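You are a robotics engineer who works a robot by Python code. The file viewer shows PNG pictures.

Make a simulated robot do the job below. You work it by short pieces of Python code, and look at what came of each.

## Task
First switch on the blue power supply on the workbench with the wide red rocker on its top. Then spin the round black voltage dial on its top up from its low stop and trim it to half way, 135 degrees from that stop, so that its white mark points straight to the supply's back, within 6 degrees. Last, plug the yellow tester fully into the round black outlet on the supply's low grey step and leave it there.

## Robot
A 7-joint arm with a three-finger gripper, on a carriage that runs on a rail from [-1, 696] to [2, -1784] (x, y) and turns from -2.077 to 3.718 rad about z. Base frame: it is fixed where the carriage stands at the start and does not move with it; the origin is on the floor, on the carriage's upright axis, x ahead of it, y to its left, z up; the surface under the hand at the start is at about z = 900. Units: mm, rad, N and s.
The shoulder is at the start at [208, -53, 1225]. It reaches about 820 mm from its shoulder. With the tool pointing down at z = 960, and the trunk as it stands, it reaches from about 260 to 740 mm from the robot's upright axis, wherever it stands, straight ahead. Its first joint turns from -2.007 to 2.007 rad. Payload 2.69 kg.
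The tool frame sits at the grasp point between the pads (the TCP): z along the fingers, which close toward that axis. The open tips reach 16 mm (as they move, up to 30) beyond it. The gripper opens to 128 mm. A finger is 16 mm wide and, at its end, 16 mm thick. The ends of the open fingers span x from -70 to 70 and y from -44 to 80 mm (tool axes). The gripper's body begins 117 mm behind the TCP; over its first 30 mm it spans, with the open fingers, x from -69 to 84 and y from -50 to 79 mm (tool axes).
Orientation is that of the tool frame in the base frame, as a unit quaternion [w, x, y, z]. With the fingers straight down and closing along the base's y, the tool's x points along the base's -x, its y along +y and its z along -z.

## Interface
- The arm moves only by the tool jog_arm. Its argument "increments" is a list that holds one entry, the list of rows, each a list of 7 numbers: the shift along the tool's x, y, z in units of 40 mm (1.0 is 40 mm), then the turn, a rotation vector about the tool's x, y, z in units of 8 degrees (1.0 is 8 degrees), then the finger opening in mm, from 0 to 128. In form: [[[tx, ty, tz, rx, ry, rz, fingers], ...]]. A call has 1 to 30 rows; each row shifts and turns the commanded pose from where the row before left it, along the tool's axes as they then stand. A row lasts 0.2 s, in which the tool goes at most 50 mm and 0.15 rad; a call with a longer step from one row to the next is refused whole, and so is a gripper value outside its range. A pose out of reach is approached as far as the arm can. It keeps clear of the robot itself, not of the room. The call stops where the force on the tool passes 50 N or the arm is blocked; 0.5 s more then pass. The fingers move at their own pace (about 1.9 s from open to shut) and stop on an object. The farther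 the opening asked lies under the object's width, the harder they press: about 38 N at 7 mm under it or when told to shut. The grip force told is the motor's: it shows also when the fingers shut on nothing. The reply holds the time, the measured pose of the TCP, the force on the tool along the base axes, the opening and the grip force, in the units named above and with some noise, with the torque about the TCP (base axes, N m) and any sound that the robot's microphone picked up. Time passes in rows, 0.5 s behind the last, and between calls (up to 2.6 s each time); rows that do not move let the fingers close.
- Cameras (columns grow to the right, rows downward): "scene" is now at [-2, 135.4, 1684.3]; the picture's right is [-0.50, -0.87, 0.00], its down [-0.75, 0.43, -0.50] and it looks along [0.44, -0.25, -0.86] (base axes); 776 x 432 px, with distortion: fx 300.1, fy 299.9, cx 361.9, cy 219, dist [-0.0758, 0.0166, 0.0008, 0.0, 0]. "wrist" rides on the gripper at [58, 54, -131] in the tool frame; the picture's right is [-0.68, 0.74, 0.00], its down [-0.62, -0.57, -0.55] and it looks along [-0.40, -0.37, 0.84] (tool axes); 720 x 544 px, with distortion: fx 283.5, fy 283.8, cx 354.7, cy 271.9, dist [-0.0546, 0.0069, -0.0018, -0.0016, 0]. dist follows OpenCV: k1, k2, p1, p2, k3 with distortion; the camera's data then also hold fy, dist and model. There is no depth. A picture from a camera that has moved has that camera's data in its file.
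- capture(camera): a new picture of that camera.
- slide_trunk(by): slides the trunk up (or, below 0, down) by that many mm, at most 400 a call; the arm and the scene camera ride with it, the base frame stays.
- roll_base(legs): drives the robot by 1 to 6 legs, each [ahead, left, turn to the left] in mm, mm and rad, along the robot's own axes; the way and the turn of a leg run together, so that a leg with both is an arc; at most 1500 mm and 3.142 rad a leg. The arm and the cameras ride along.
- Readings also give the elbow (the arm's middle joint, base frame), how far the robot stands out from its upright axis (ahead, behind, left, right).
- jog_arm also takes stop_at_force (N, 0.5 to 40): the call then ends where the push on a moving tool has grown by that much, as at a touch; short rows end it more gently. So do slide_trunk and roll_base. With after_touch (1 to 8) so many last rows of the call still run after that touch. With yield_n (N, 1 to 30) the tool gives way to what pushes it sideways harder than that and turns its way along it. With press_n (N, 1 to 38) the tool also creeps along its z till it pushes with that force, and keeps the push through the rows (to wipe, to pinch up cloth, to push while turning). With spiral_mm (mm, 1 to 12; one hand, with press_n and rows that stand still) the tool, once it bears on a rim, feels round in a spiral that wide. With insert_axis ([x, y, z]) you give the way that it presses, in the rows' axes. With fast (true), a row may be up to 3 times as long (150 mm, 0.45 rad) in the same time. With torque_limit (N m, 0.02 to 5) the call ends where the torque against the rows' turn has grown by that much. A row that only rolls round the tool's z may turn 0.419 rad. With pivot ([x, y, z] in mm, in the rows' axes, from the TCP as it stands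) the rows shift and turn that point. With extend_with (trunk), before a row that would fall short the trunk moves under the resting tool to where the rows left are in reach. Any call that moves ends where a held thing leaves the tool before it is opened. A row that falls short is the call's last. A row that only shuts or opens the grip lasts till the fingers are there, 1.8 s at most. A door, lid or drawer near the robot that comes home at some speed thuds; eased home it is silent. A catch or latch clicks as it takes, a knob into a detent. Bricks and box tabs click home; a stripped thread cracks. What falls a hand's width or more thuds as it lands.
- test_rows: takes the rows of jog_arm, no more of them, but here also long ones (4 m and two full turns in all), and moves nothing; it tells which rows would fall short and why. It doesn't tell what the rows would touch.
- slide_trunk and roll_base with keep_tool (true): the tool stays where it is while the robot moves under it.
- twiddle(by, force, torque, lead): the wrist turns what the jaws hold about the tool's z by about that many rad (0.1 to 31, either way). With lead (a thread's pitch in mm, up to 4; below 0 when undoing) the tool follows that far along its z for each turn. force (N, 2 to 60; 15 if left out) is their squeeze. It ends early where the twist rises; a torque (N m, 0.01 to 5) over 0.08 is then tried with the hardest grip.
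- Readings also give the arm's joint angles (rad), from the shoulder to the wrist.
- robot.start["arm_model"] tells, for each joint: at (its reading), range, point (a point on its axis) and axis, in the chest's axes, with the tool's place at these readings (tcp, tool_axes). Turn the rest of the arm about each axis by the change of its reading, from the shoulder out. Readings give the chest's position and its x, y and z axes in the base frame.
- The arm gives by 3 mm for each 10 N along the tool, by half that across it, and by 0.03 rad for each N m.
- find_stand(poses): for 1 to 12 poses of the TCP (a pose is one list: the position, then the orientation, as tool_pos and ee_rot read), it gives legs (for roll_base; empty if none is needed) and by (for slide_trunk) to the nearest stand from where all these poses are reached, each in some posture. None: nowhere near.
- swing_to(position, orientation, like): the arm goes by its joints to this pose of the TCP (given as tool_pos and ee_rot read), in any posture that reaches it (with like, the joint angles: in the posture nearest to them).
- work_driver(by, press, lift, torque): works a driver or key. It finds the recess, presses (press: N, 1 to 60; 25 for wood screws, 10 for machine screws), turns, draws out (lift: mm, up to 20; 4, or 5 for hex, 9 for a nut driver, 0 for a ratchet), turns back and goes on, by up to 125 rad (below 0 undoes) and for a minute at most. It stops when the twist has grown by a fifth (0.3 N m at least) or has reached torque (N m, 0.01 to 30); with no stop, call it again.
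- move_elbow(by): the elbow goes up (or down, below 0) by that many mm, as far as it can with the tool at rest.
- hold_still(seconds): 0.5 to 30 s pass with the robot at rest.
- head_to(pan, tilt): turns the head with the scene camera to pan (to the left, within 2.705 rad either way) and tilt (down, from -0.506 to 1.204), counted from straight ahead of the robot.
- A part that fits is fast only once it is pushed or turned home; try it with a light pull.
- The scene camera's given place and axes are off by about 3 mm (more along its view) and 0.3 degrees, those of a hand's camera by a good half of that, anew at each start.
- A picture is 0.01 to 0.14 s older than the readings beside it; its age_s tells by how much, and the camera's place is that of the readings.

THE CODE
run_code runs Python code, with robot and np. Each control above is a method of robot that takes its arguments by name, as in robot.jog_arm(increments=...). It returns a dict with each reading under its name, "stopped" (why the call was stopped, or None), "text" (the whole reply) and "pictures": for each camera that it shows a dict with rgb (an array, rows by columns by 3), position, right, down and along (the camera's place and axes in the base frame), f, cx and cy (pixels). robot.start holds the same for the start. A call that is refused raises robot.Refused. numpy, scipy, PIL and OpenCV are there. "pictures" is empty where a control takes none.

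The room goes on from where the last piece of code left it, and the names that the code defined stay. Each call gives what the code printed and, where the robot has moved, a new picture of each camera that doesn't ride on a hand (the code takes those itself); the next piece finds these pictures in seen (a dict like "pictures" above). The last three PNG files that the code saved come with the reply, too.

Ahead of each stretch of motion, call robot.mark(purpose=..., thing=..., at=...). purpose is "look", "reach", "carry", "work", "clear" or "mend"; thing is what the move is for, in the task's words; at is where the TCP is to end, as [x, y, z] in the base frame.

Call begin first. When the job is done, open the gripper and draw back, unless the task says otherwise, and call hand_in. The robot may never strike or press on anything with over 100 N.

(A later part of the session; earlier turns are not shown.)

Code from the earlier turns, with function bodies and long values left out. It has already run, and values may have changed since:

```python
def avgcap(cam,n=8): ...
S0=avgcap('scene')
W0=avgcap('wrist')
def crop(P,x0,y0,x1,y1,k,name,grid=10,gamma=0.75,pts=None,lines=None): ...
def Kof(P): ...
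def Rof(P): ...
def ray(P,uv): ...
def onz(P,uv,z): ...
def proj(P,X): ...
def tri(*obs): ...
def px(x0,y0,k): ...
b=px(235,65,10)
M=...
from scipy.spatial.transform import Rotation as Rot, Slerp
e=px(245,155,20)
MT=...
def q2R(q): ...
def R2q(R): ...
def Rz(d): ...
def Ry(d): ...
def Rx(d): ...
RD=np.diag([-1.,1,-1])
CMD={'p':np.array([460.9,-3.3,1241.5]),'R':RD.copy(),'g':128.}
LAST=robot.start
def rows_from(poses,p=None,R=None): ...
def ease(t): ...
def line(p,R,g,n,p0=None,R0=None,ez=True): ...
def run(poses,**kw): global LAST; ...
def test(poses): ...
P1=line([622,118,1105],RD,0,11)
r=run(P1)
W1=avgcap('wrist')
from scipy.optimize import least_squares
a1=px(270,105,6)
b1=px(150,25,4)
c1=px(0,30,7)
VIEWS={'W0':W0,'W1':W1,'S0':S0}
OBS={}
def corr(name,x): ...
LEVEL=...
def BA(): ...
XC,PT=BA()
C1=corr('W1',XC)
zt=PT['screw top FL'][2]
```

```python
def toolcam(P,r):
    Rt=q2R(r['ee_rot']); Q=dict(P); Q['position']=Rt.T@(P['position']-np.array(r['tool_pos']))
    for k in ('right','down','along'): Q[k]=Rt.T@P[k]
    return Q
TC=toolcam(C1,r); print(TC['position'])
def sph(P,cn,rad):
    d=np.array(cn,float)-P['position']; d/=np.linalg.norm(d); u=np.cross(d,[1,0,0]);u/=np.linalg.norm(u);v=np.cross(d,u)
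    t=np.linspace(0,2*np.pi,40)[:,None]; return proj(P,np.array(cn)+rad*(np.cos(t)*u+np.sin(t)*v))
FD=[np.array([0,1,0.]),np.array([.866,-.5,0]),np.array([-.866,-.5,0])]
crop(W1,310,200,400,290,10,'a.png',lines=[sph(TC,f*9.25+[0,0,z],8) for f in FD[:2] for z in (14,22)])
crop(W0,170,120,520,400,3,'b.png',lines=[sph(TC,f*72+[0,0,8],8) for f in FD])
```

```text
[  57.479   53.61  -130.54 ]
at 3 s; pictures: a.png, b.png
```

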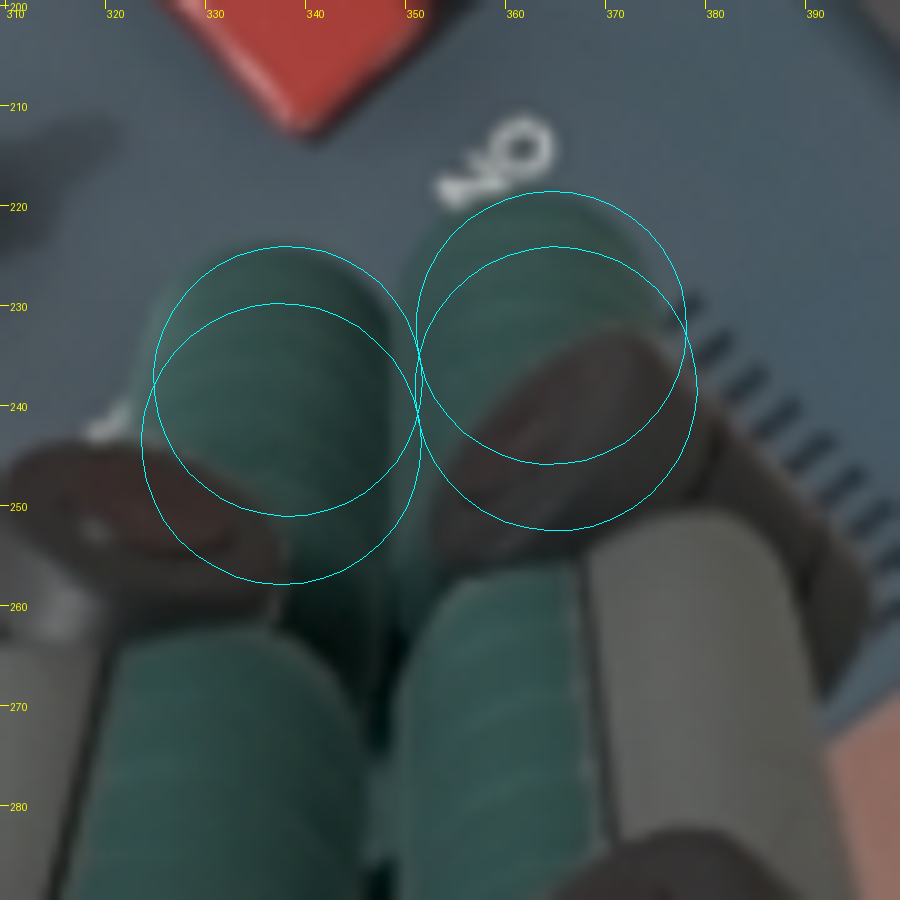

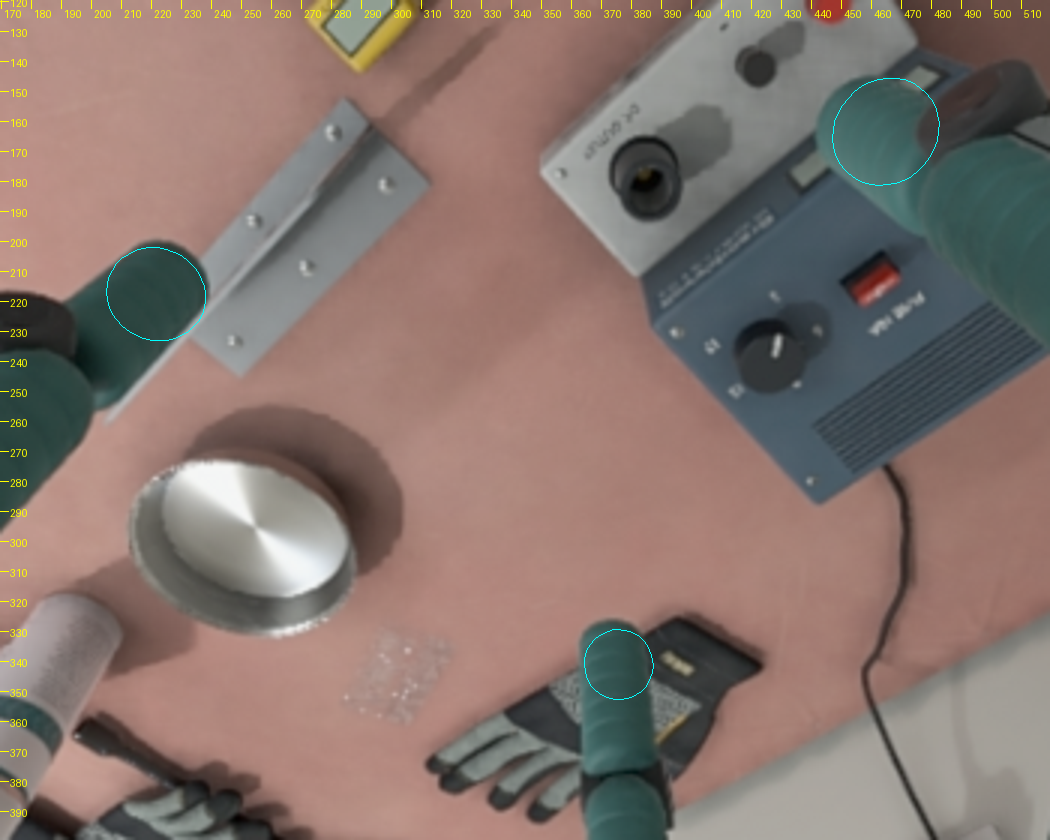

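```python
R1=r
robot.mark(purpose='reach',thing='wide red rocker',at=[624.5,115,1046])
r=run(line([624.5,115,1046],RD,0,5))
robot.mark(purpose='work',thing='wide red rocker',at=[624.5,115,1030])
r=run(line([624.5,115,1028],RD,0,10,ez=False),stop_at_force=9)
```

```text
time: 4.1
tool_pos: [624.6, 117.2, 1045.9]
ee_rot: [0.0, 0.0, 1.0, 0.001]
contact_force: [-0.7, 0.5, -0.2]
ft_torque: [-0.01, 0.05, -0.03]
grip_width: 2.5
finger_force: 38.2
joint angles: [0.108, -0.422, 0.742, 1.452, -0.298, 1.107, 0.014]
elbow: [424.8, 50.0, 1433.6]
joints allow a turn about the tool's z of: [3.142, -2.967]
trunk travel left (down, up): [-862.0, 128.0]
robot x, y, heading: [1.0, -0.2, 0.002]
stands out: [695.0, 219.0, 906.0, 1994.0]
chest position: [0.6, -0.5, 1244.7]
chest axes: [[1.0, 0.0, 0.0], [0.0, 1.0, 0.0], [0.0, 0.0, 1.0]]
head pan, tilt: [-0.522, 1.044]
err [ 0.1  2.2 -0.1] [0.115 0.    0.   ]
time: 6.5
tool_pos: [625.5, 116.5, 1034.6]
ee_rot: [0.003, 0.0, 1.0, 0.0]
contact_force: [1.4, -0.8, 2.2]
ft_torque: [-0.04, 0.03, 0.01]
grip_width: 2.5
finger_force: 37.5
joint angles: [0.112, -0.428, 0.754, 1.473, -0.286, 1.061, 0.03]
elbow: [426.9, 50.4, 1429.1]
joints allow a turn about the tool's z of: [3.142, -2.967]
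trunk travel left (down, up): [-862.0, 128.0]
robot x, y, heading: [1.0, -0.2, 0.002]
stands out: [694.0, 219.0, 906.0, 1994.0]
chest position: [0.5, -0.6, 1244.7]
chest axes: [[1.0, 0.0, 0.0001], [0.0, 1.0, 0.0001], [-0.0001, -0.0001, 1.0]]
head pan, tilt: [-0.522, 1.044]
heard: click
stopped in row 10: the force on the tool changed by as much as was asked; the commanded pose now lies on the row's line, as far along as the tool got
err [1.  1.5 6.6] [ 0.    -0.344  0.   ]
at 6 s; pictures: scene
```

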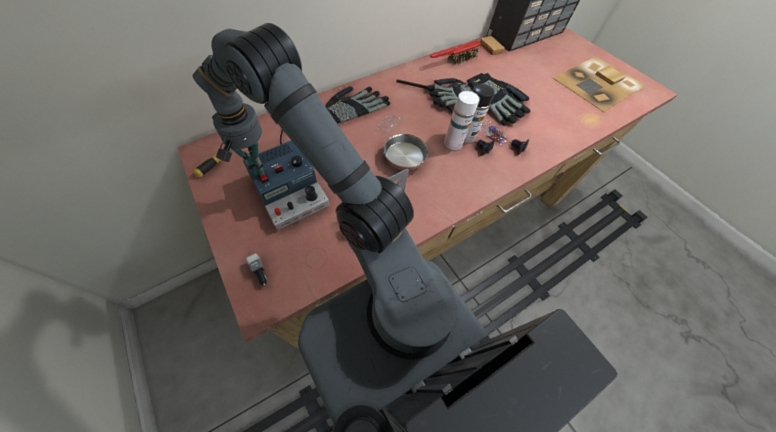

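```python
CMD.update(p=np.array([624.5,115,1034.6]),R=RD.copy())
def bez(ctrl,R,g,n,r0=0.,r1=1.,p0=None,R0=None):
    from math import comb
    p0=CMD['p'] if p0 is None else p0; R0=CMD['R'] if R0 is None else R0
    C=np.array([p0]+list(ctrl),float); m=len(C)-1; rv=Rot.from_matrix(R0.T@R).as_rotvec(); out=[]
    for i in range(1,n+1):
        s=ease(i/n); u=ease(np.clip((i/n-r0)/(r1-r0),0,1))
        out.append((sum(comb(m,k)*s**k*(1-s)**(m-k)*C[k] for k in range(m+1)),R0@Rot.from_rotvec(rv*u).as_matrix(),g(i/n) if callable(g) else g))
    return out
P2=bez([[624.5,115,1085],[604,10,1085],[604,3,1062]],Rz(35)@RD,lambda t:0 if t<.2 else 52,10,r0=.15)
test(P2)
robot.mark(purpose='reach',thing='round black voltage dial',at=[604,4,1031])
r=run(P2); R2=r
W2=avgcap('wrist'); S2=avgcap('scene')
crop(W2,0,0,720,544,2,'b.png',grid=50)
crop(S2,235,130,340,235,10,'c.png')
```

```text
every row is in reach
time: 8.7
tool_pos: [602.2, 2.7, 1062.2]
ee_rot: [-0.001, -0.3, 0.954, 0.001]
contact_force: [0.3, 0.8, -1.1]
ft_torque: [-0.01, -0.02, 0.02]
grip_width: 51.7
finger_force: 0.0
joint angles: [0.333, -0.469, 0.616, 1.625, -0.281, 1.054, -0.759]
elbow: [402.5, -26.1, 1457.4]
joints allow a turn about the tool's z of: [4.014, -2.269]
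trunk travel left (down, up): [-862.0, 128.0]
robot x, y, heading: [1.0, -0.2, 0.002]
stands out: [673.0, 218.0, 906.0, 1994.0]
chest position: [0.7, -0.3, 1244.7]
chest axes: [[1.0, 0.0, -0.0001], [0.0, 1.0, -0.0002], [0.0001, 0.0002, 1.0]]
head pan, tilt: [-0.522, 1.044]
err [-1.8 -0.3  0.2] [ 0.075  0.144 -0.087]
at 9 s; pictures: scene, b.png, c.png
```

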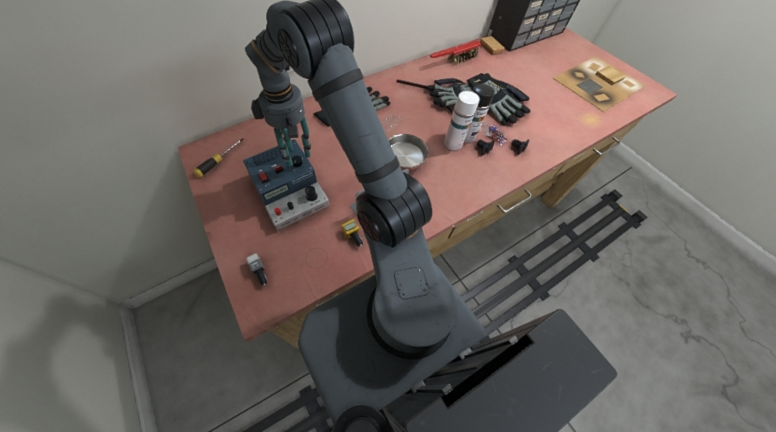

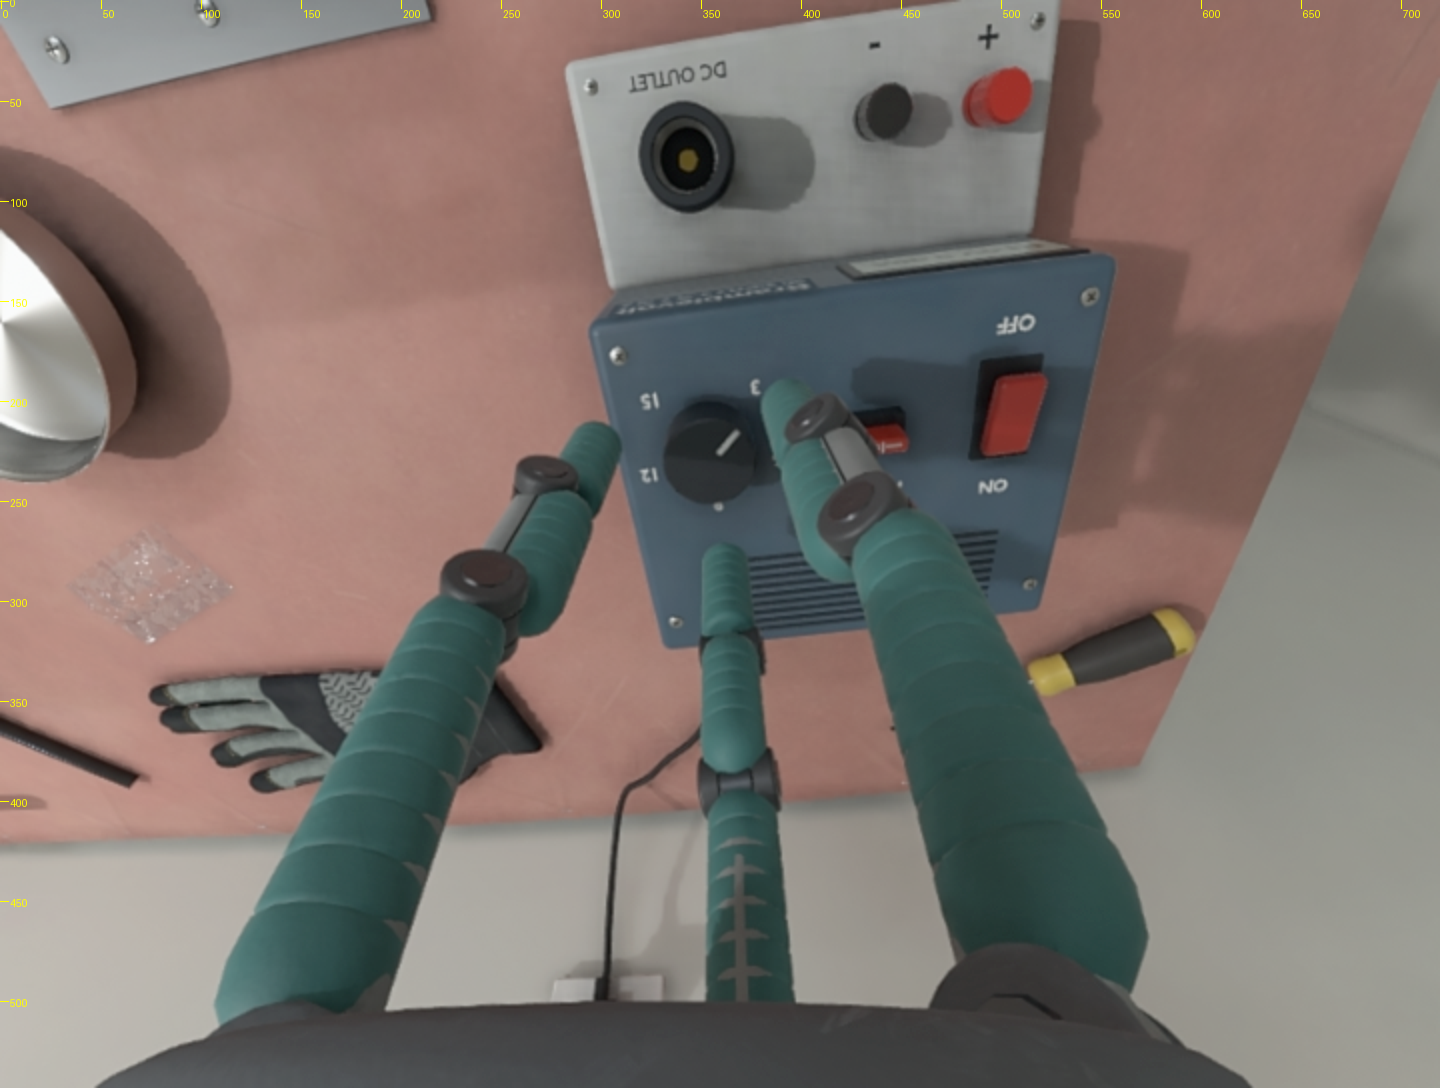

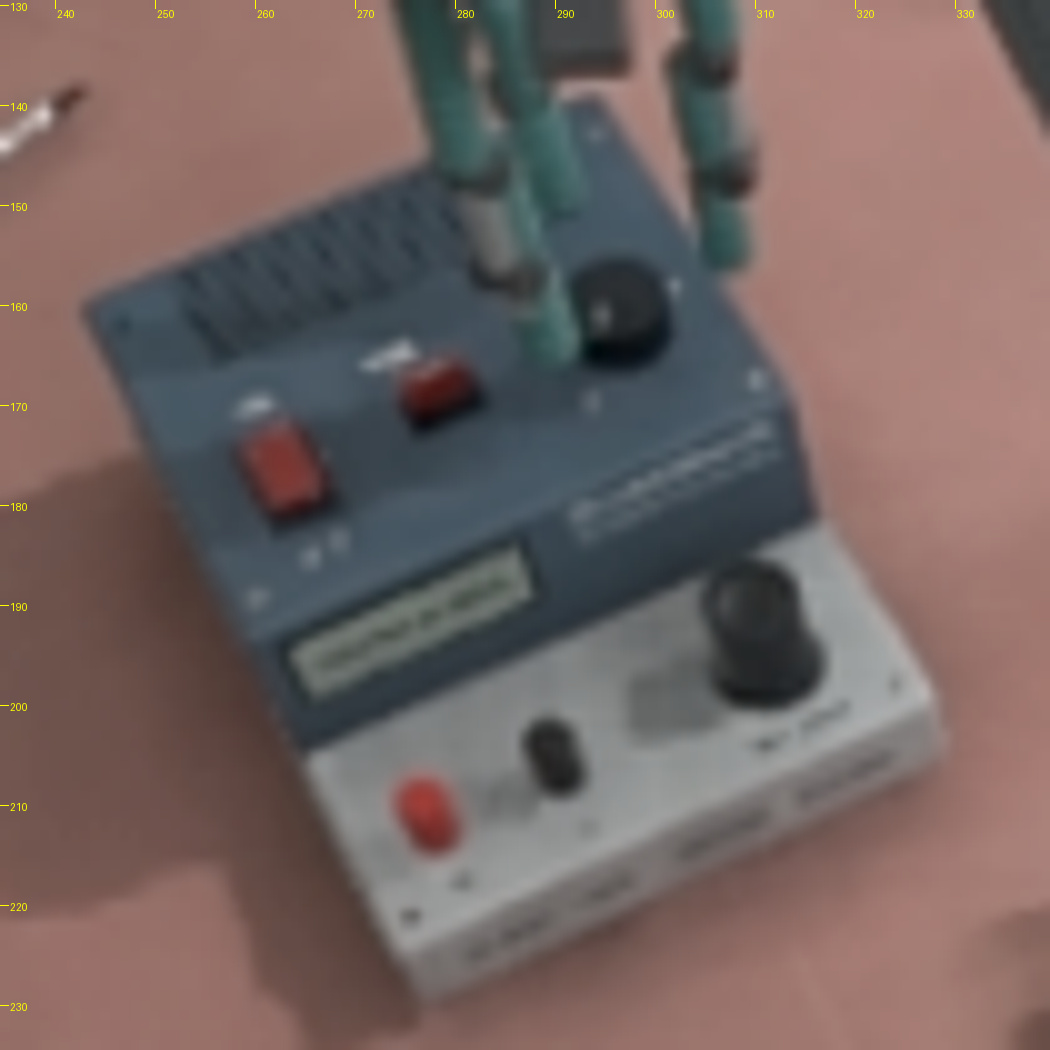

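```python
crop(W2,275,160,425,330,6,'a.png',gamma=.6)
crop(W2,275,0,535,120,5,'b.png',gamma=.6)
crop(W2,460,120,570,310,5,'c.png')
```

```text
at 9 s; pictures: a.png, b.png, c.png
```

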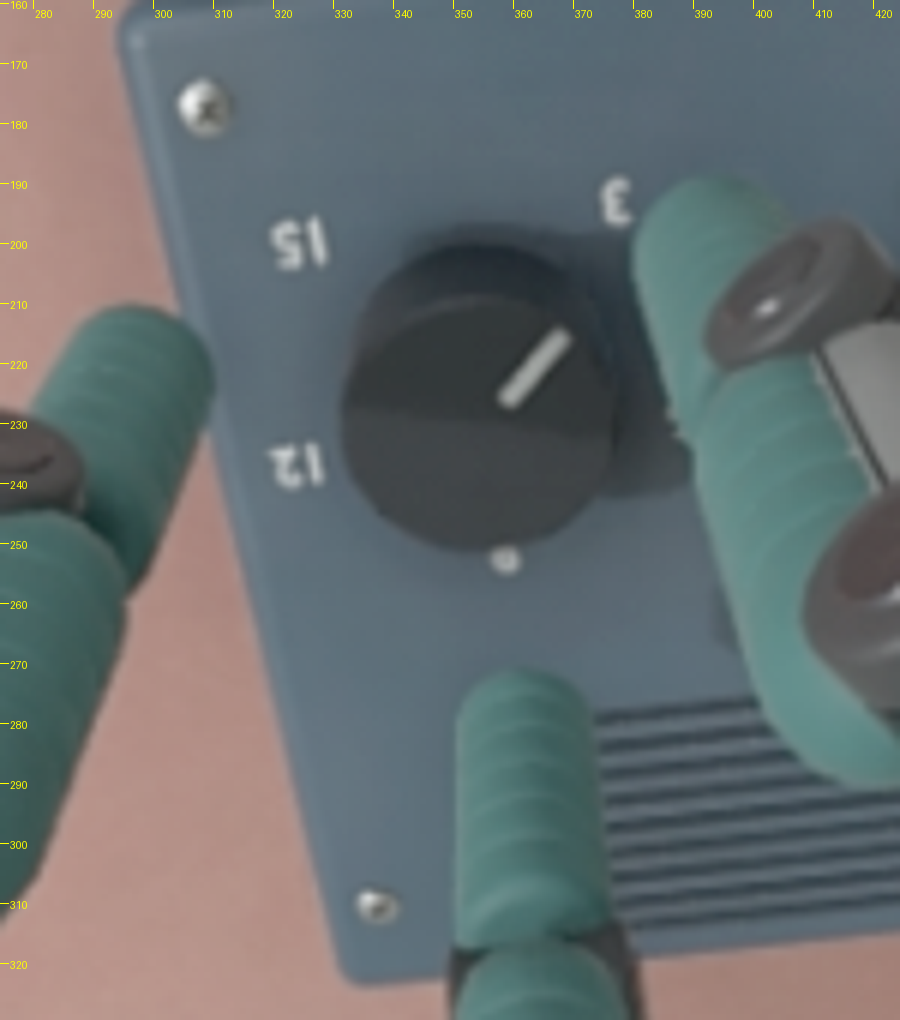

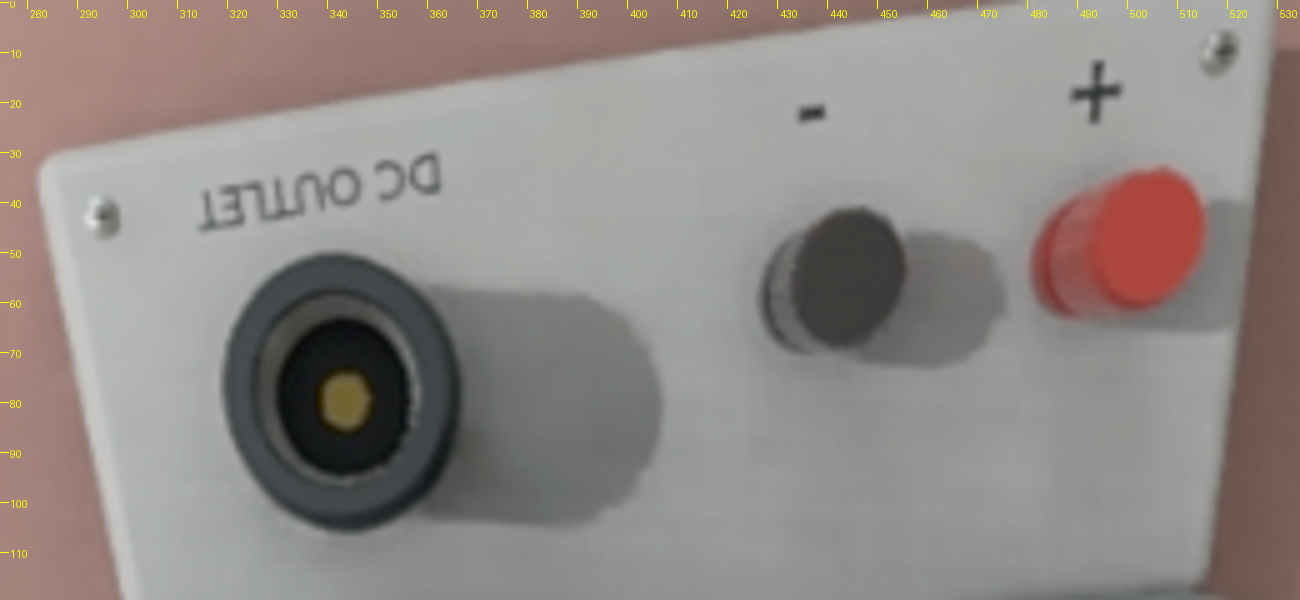

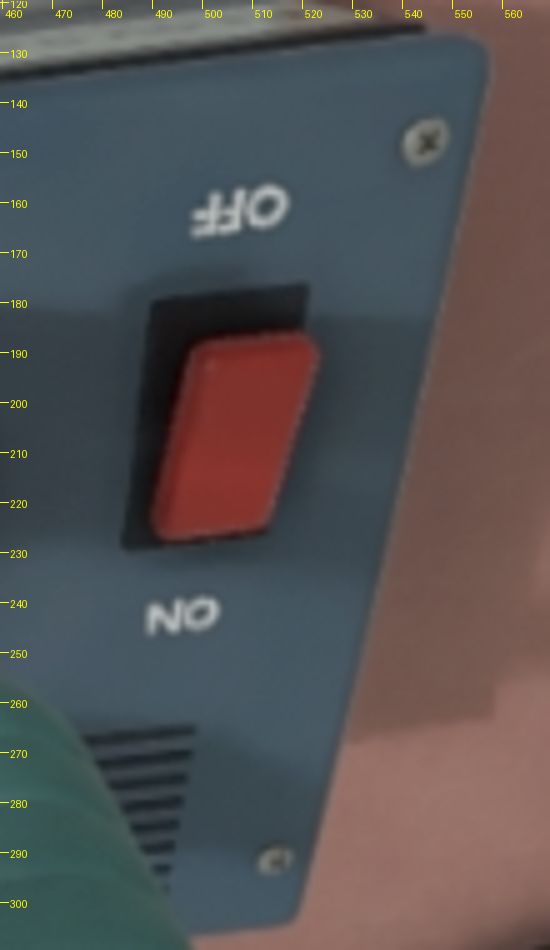

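```python
a2=px(275,160,6); b2=px(275,0,5); c3=px(460,120,5)
VIEWS['W2']=W2
for k,uv in {'screw top FR':a2(206,107),'screw top BR':a2(378,906),'dial':a2(478,426),'mark':a2(534,368),'step screw R':b2(103,217),'step screw L':b2(1219,51),'plus':b2(1096,92),'minus':b2(812,113),'outlet':b2(342,395),'red':b2(1151,238),'black':b2(850,278),'screw top FL':c3(426,142),'screw top BL':c3(275,860)}.items(): OBS[k]['W2']=uv
for i,(u,v) in enumerate([(a1(348,363),c3(310,283)),(a1(535,561),c3(269,534)),(a1(430,658),c3(121,551)),(a1(241,470),c3(151,300))]): OBS['bz%d'%i]={'W1':u,'W2':v}
LEVEL.append(['bz%d'%i for i in range(4)])
XC,PT=BA()
C2=corr('W2',XC); zd=PT['dial'][2]
def circ(pts):
    pts=np.array(pts)[:,:2]; s_=np.linalg.lstsq(np.c_[2*pts,np.ones(len(pts))],(pts**2).sum(1),rcond=None)[0]; return s_[:2],np.sqrt(s_[2]+s_[0]**2+s_[1]**2)
print('dial',circ([onz(C2,a2(*p),zd) for p in [(341,425),(615,425),(478,293),(478,553),(380,515),(580,510)]]))
d=onz(C2,a2(565,333),zd)-onz(C2,a2(504,404),zd); print(np.degrees(np.arctan2(d[1],d[0])))
zo=PT['outlet'][2]
print('outlet',circ([onz(C2,b2(*p),zo) for p in [(224,385),(460,395),(335,253),(348,532)]]),circ([onz(C2,b2(*p),zo) for p in [(256,388),(427,398),(337,293),(346,493)]]))
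TC=toolcam(C2,R2)
crop(W2,275,160,425,330,6,'a.png',gamma=.6,lines=[sph(TC,f*33.9+[0,0,22],8) for f in FD])
```

```text
cam [ 3.091 -0.2    0.075 -0.071  0.104 -0.096  0.262  0.258 -2.481  0.057  0.15   0.09 ] rms 0.8160544521082245
screw top BR [690.7 -21.  999.8] [0.9 0.9 1.9]
screw top FR [572.6 -21.2 999.8] [0.8 1.  1.9]
step screw R [491.7 -22.1 939.9] [1.  1.1 2. ]
step screw L [491.3 135.5 939.7] [0.9 1.  2. ]
plus [494.2 118.7 939.6] [0.9 1.  2. ]
minus [492.5  78.7 939.6] [0.9 1.  2. ]
dial [ 607.1    5.2 1017.2] [0.8 0.9 2. ]
mark [ 600.8   12.1 1017.8] [0.9 0.9 2. ]
outlet [518.8   9.5 974.8] [0.9 1.  2.1]
red [513.2 119.1 959.8] [0.9 1.  2. ]
black [513.4  78.9 959.7] [0.9 1.  2. ]
tip [313.3 -43.7 918.6] [1.2 1.5 2.8]
d1 [366.5 -25.9 931.8] [1.1 1.3 2. ]
d2 [384.6 -26.1 931.5] [1.1 1.3 2. ]
d3 [384.3 -60.3 931.6] [1.1 1.3 2. ]
d4 [366.4 -59.9 931.7] [1.1 1.3 2. ]
screw top FL [572.3 135.2 999.8] [0.8 0.9 1.9]
screw top BL [690.4 135.3 999.9] [0.8 0.9 1.9]
rBL [ 622.1  121.  1011.9] [0.9 1.  2.6]
rBR [ 623.4  104.  1009.4] [1.  1.2 3.1]
rFR [ 593.6  103.9 1002.1] [0.9 1.3 3.6]
rFL [ 593.4  120.3 1004.7] [0.8 1.  2.5]
br1 [393.5 -85.7 901.5] [1.2 1.4 2.2]
bz0 [589.6 122.9 999.4] [0.8 0.9 1.9]
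bz1 [626.9 123.2 999.5] [0.8 0.9 1.9]
bz2 [627.4 101.4 999. ] [0.8 0.9 1.9]
bz3 [589.6 101.4 999. ] [0.8 0.9 1.9]
dial (array([607.556,   4.986]), np.float64(15.77088892221721))
134.36140259812615
outlet (array([519.372,   9.425]), np.float64(15.372279486093856)) (array([519.134,   9.394]), np.float64(11.073154929191967))
at 9 s; pictures: a.png
```

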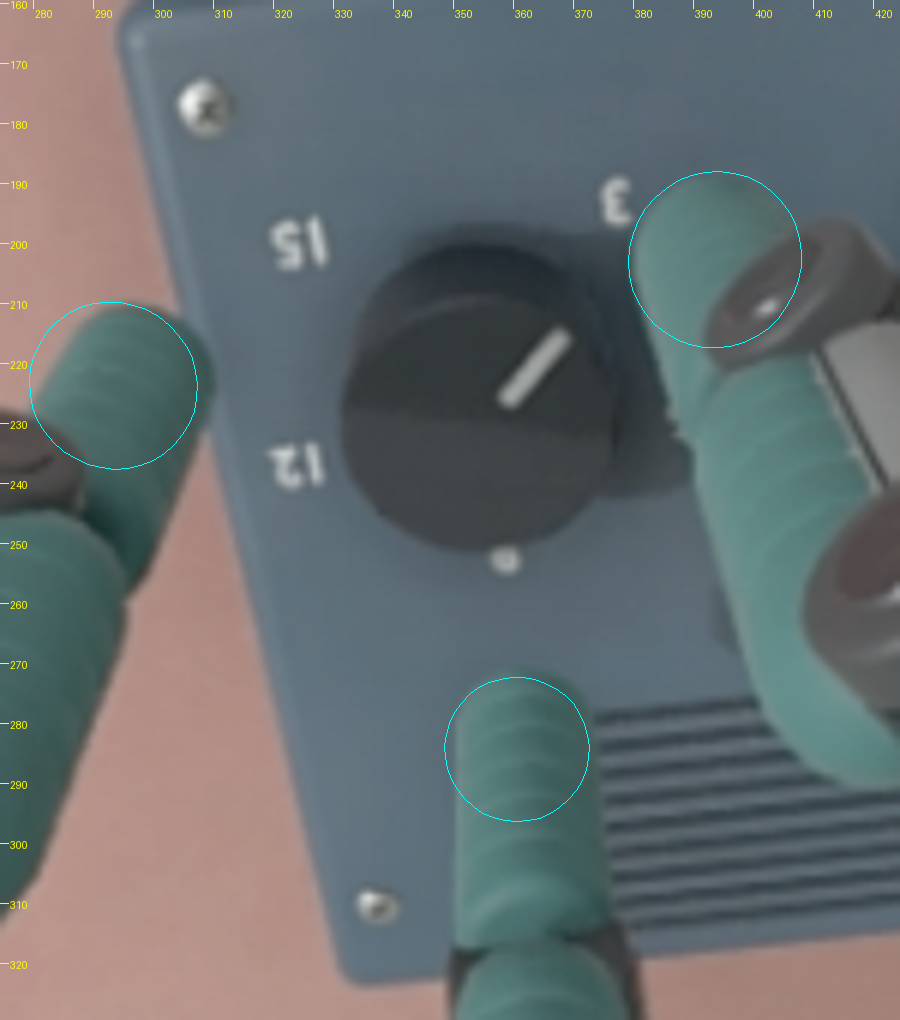

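```python
UV_AX=proj(TC,[0,0,22])[0]+[1.3,0]
_BA=BA
def BA(show=True):
    keys=list(OBS); nc=12+6*len(VIEWS)
    X0=np.array([tri(*[(VIEWS[v],uv) for v,uv in OBS[k].items()])[0] for k in keys])
    sig=np.array([1.5,1.5,2,.18,.18,.18,3,3,5,.3,.3,.3]+[.3,.3,.3,.04,.04,.04]*len(VIEWS))
    def f(x):
        X=x[nc:].reshape(-1,3); res=[x[:nc]/sig]
        for v in VIEWS:
            idx=[i for i,k in enumerate(keys) if v in OBS[k]]
            if idx: res.append(((proj(corr(v,x[:nc]),X[idx])-np.array([OBS[keys[i]][v] for i in idx]))/.35).ravel())
        for L in LEVEL:
            z=X[[keys.index(k) for k in L],2]; res.append((z-z.mean())/.3)
        res.append((proj(toolcam(corr('W2',x[:12]),R2),[0,0,22])[0]-UV_AX)/[.4,1.])
        return np.concatenate(res)
    sol=least_squares(f,np.r_[np.zeros(nc),X0.ravel()],loss='soft_l1')
    print('cam',sol.x[:12],'rms',np.sqrt(np.mean(sol.fun**2)))
    X=dict(zip(keys,sol.x[nc:].reshape(-1,3)))
    if show:
        for k in keys: print(k,X[k].round(1))
    return sol.x[:nc],X
XC,PT=BA(False); C2=corr('W2',XC[:12]); zd=PT['dial'][2]
dc,dr=circ([onz(C2,a2(*p),zd) for p in [(341,425),(615,425),(478,293),(478,553),(380,515),(580,510)]]); print(dc,dr,zd,PT['dial'],PT['bz0'],PT['outlet'])
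tgt=np.array([dc[0]+.5,dc[1]-.4,1032.])
robot.mark(purpose='reach',thing='round black voltage dial',at=tgt.tolist())
r=run(line(tgt,Rz(35)@RD,46,4))
W3=avgcap('wrist'); R3=r
TC=toolcam(W3,r)
VIEWS['W3']=W3; C3=corr('W3',XC[:12]); del VIEWS['W3']
t=np.linspace(0,2*np.pi,50)
crop(W3,275,180,425,330,6,'a.png',gamma=.6,lines=[proj(C3,np.c_[r['tool_pos'][0]+dr*np.cos(t),r['tool_pos'][1]+dr*np.sin(t),zd+0*t])])
```

```text
cam [ 2.272 -0.511  0.124 -0.117  0.127 -0.109  0.674  0.296 -2.744  0.054  0.179  0.063] rms 0.7077195747822732
[607.633   4.253] 15.804610874360973 1017.0034256580516 [ 606.704    4.582 1017.003] [589.205 122.362 999.079] [518.462   8.801 974.514]
time: 10.0
tool_pos: [608.3, 3.8, 1033.5]
ee_rot: [-0.001, -0.3, 0.954, 0.001]
contact_force: [0.0, 0.9, 0.4]
ft_torque: [-0.01, 0.01, -0.01]
grip_width: 45.7
finger_force: 0.1
joint angles: [0.333, -0.471, 0.684, 1.632, -0.255, 0.965, -0.73]
elbow: [417.6, -22.7, 1445.0]
joints allow a turn about the tool's z of: [3.84, -2.269]
trunk travel left (down, up): [-862.0, 128.0]
robot x, y, heading: [1.0, -0.2, 0.002]
stands out: [678.0, 218.0, 906.0, 1994.0]
chest position: [0.6, -0.5, 1244.7]
chest axes: [[1.0, 0.0, 0.0], [0.0, 1.0, 0.0], [0.0, 0.0, 1.0]]
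head pan, tilt: [-0.522, 1.044]
err [ 0.167 -0.053  1.5  ] [ 0.075  0.144 -0.087]
at 10 s; pictures: scene, a.png
```

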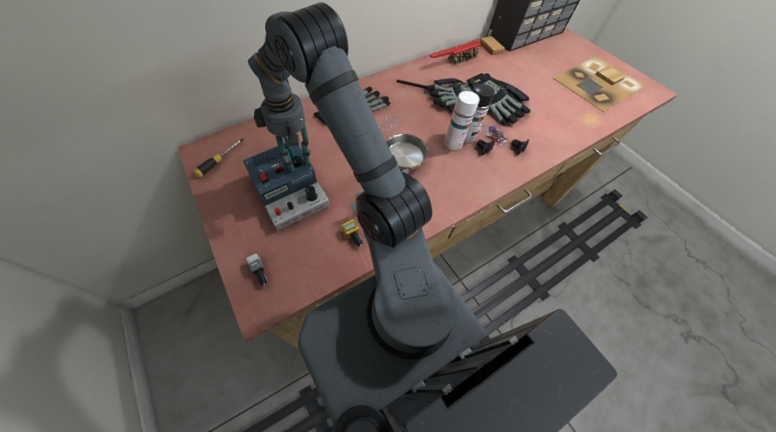

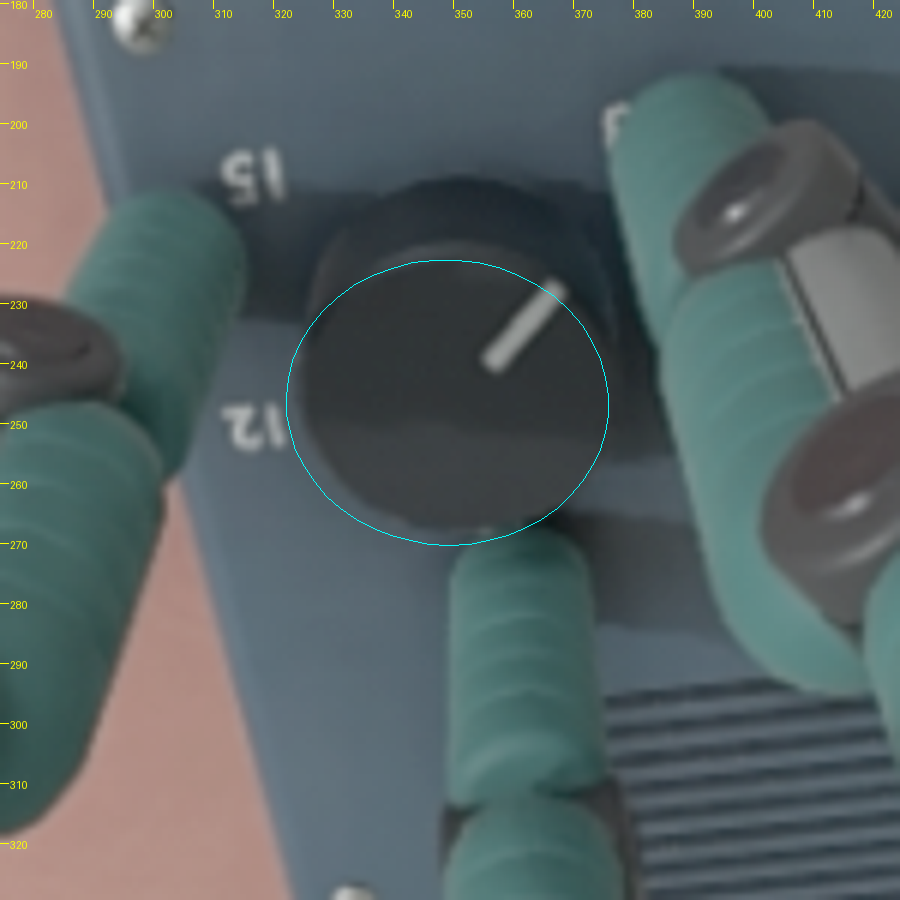

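```python
a3=px(275,180,6)
dc3,dr3=circ([onz(C3,a3(*p),zd) for p in [(301,385),(460,240),(460,529),(619,385),(345,480),(575,485)]]); print(dc3,dr3, dc3-np.array(R3['tool_pos'][:2]))
print(toolcam(W3,R3)['position'],toolcam(W2,R2)['position'],toolcam(W1,R1)['position'])
print([robot.capture(camera='wrist')['pictures']['wrist']['position'] for _ in range(3)])
tgt=CMD['p']+[-1.5,1.1,0]
robot.mark(purpose='reach',thing='round black voltage dial',at=tgt.tolist())
r=run([(tgt,CMD['R'],38),(tgt,CMD['R'],27),(tgt,CMD['R'],27)])
W4=avgcap('wrist'); R4=r
crop(W4,275,180,425,330,6,'a.png',gamma=.6)
```

```text
[606.464   5.366] 15.605665805150656 [-1.836  1.566]
[  58.297   54.555 -130.887] [  56.959   52.281 -131.295] [  57.9   53.6 -130.7]
[array([ 529.6,   15. , 1164.6]), array([ 529.6,   15. , 1164.6]), array([ 529.6,   15. , 1164.6])]
time: 10.9
tool_pos: [607.1, 4.4, 1032.4]
ee_rot: [0.0, -0.3, 0.954, 0.0]
contact_force: [-0.3, -0.2, 0.3]
mean force: [0.92, -0.89, 0.1]
ft_torque: [-0.01, -0.05, 0.01]
grip_width: 31.5
finger_force: 21.5
joint angles: [0.333, -0.473, 0.681, 1.639, -0.253, 0.958, -0.724]
elbow: [413.4, -22.1, 1448.6]
joints allow a turn about the tool's z of: [3.84, -2.269]
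trunk travel left (down, up): [-862.0, 128.0]
robot x, y, heading: [1.0, -0.2, 0.002]
stands out: [677.0, 218.0, 906.0, 1994.0]
chest position: [0.6, -0.6, 1244.7]
chest axes: [[1.0, 0.0, 0.0], [0.0, 1.0, 0.0], [0.0, 0.0, 1.0]]
head pan, tilt: [-0.522, 1.044]
err [ 0.467 -0.553  0.4  ] [ 0.     0.    -0.087]
at 11 s; pictures: scene, a.png
```

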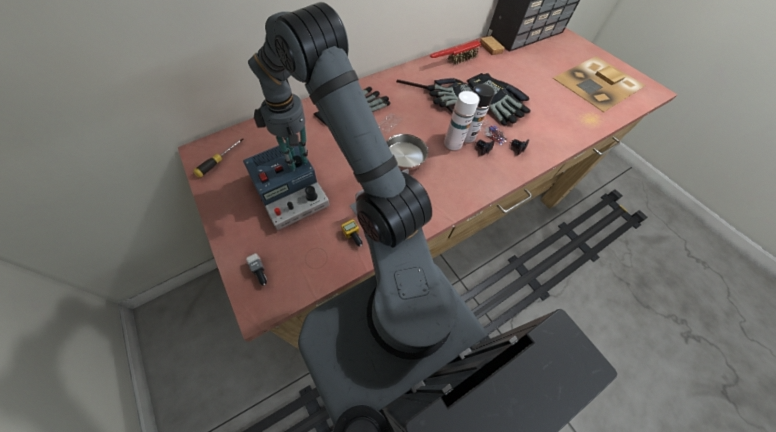

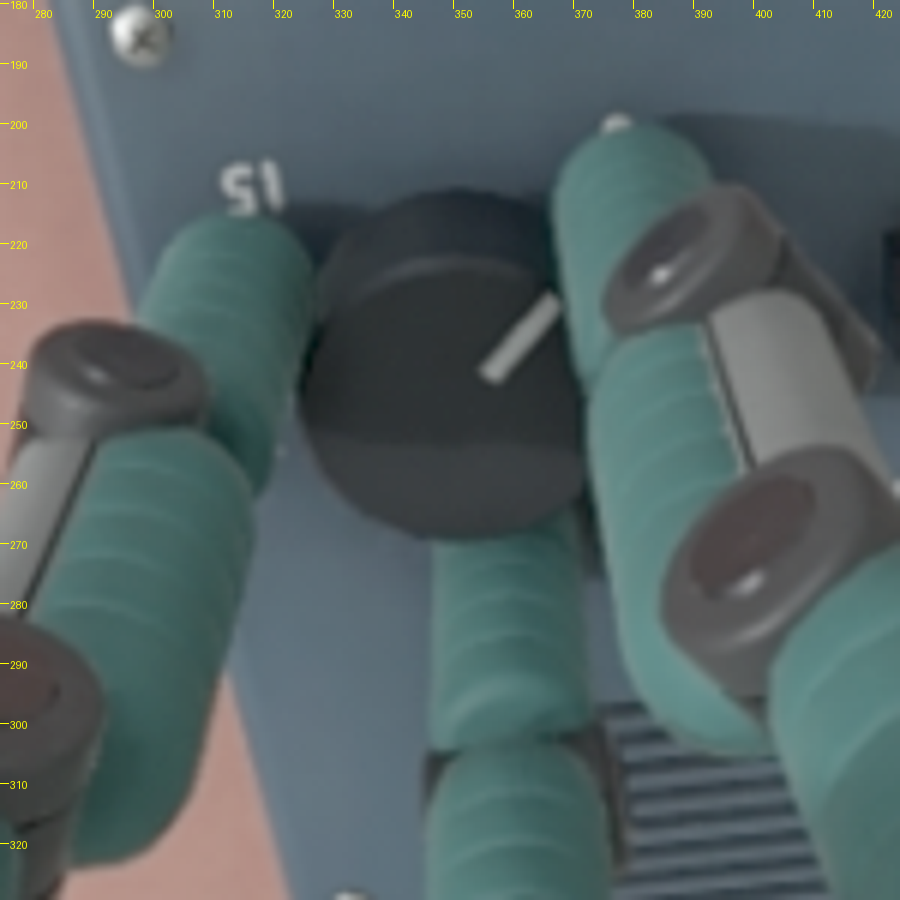

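```python
P=line(CMD['p'],Rz(35-135)@RD,27,14)
test(P)
robot.mark(purpose='work',thing='round black voltage dial',at=CMD['p'].tolist())
r=run(P,torque_limit=0.6)
W5=avgcap('wrist'); R5=r
crop(W5,275,180,425,330,6,'a.png',gamma=.6)
crop(W5,0,0,720,544,2,'b.png',grid=50)
```

```text
every row is in reach
time: 14.1
tool_pos: [607.3, 4.4, 1032.4]
ee_rot: [0.001, 0.768, 0.641, 0.001]
contact_force: [2.2, -0.6, 1.0]
ft_torque: [0.09, 0.11, 0.02]
grip_width: 31.5
finger_force: 21.9
joint angles: [0.068, -0.108, 0.642, 1.716, -0.241, 0.909, 1.552]
elbow: [416.4, -3.7, 1453.4]
joints allow a turn about the tool's z of: [1.571, -4.538]
trunk travel left (down, up): [-862.0, 128.0]
robot x, y, heading: [1.0, -0.2, 0.002]
stands out: [696.0, 219.0, 906.0, 1994.0]
chest position: [1.0, -0.7, 1244.7]
chest axes: [[1.0, 0.0, -0.0004], [0.0, 1.0, 0.0001], [0.0004, -0.0001, 1.0]]
head pan, tilt: [-0.522, 1.044]
err [ 0.667 -0.553  0.4  ] [-0.014 -0.161 -0.301]
at 14 s; pictures: scene, a.png, b.png
```

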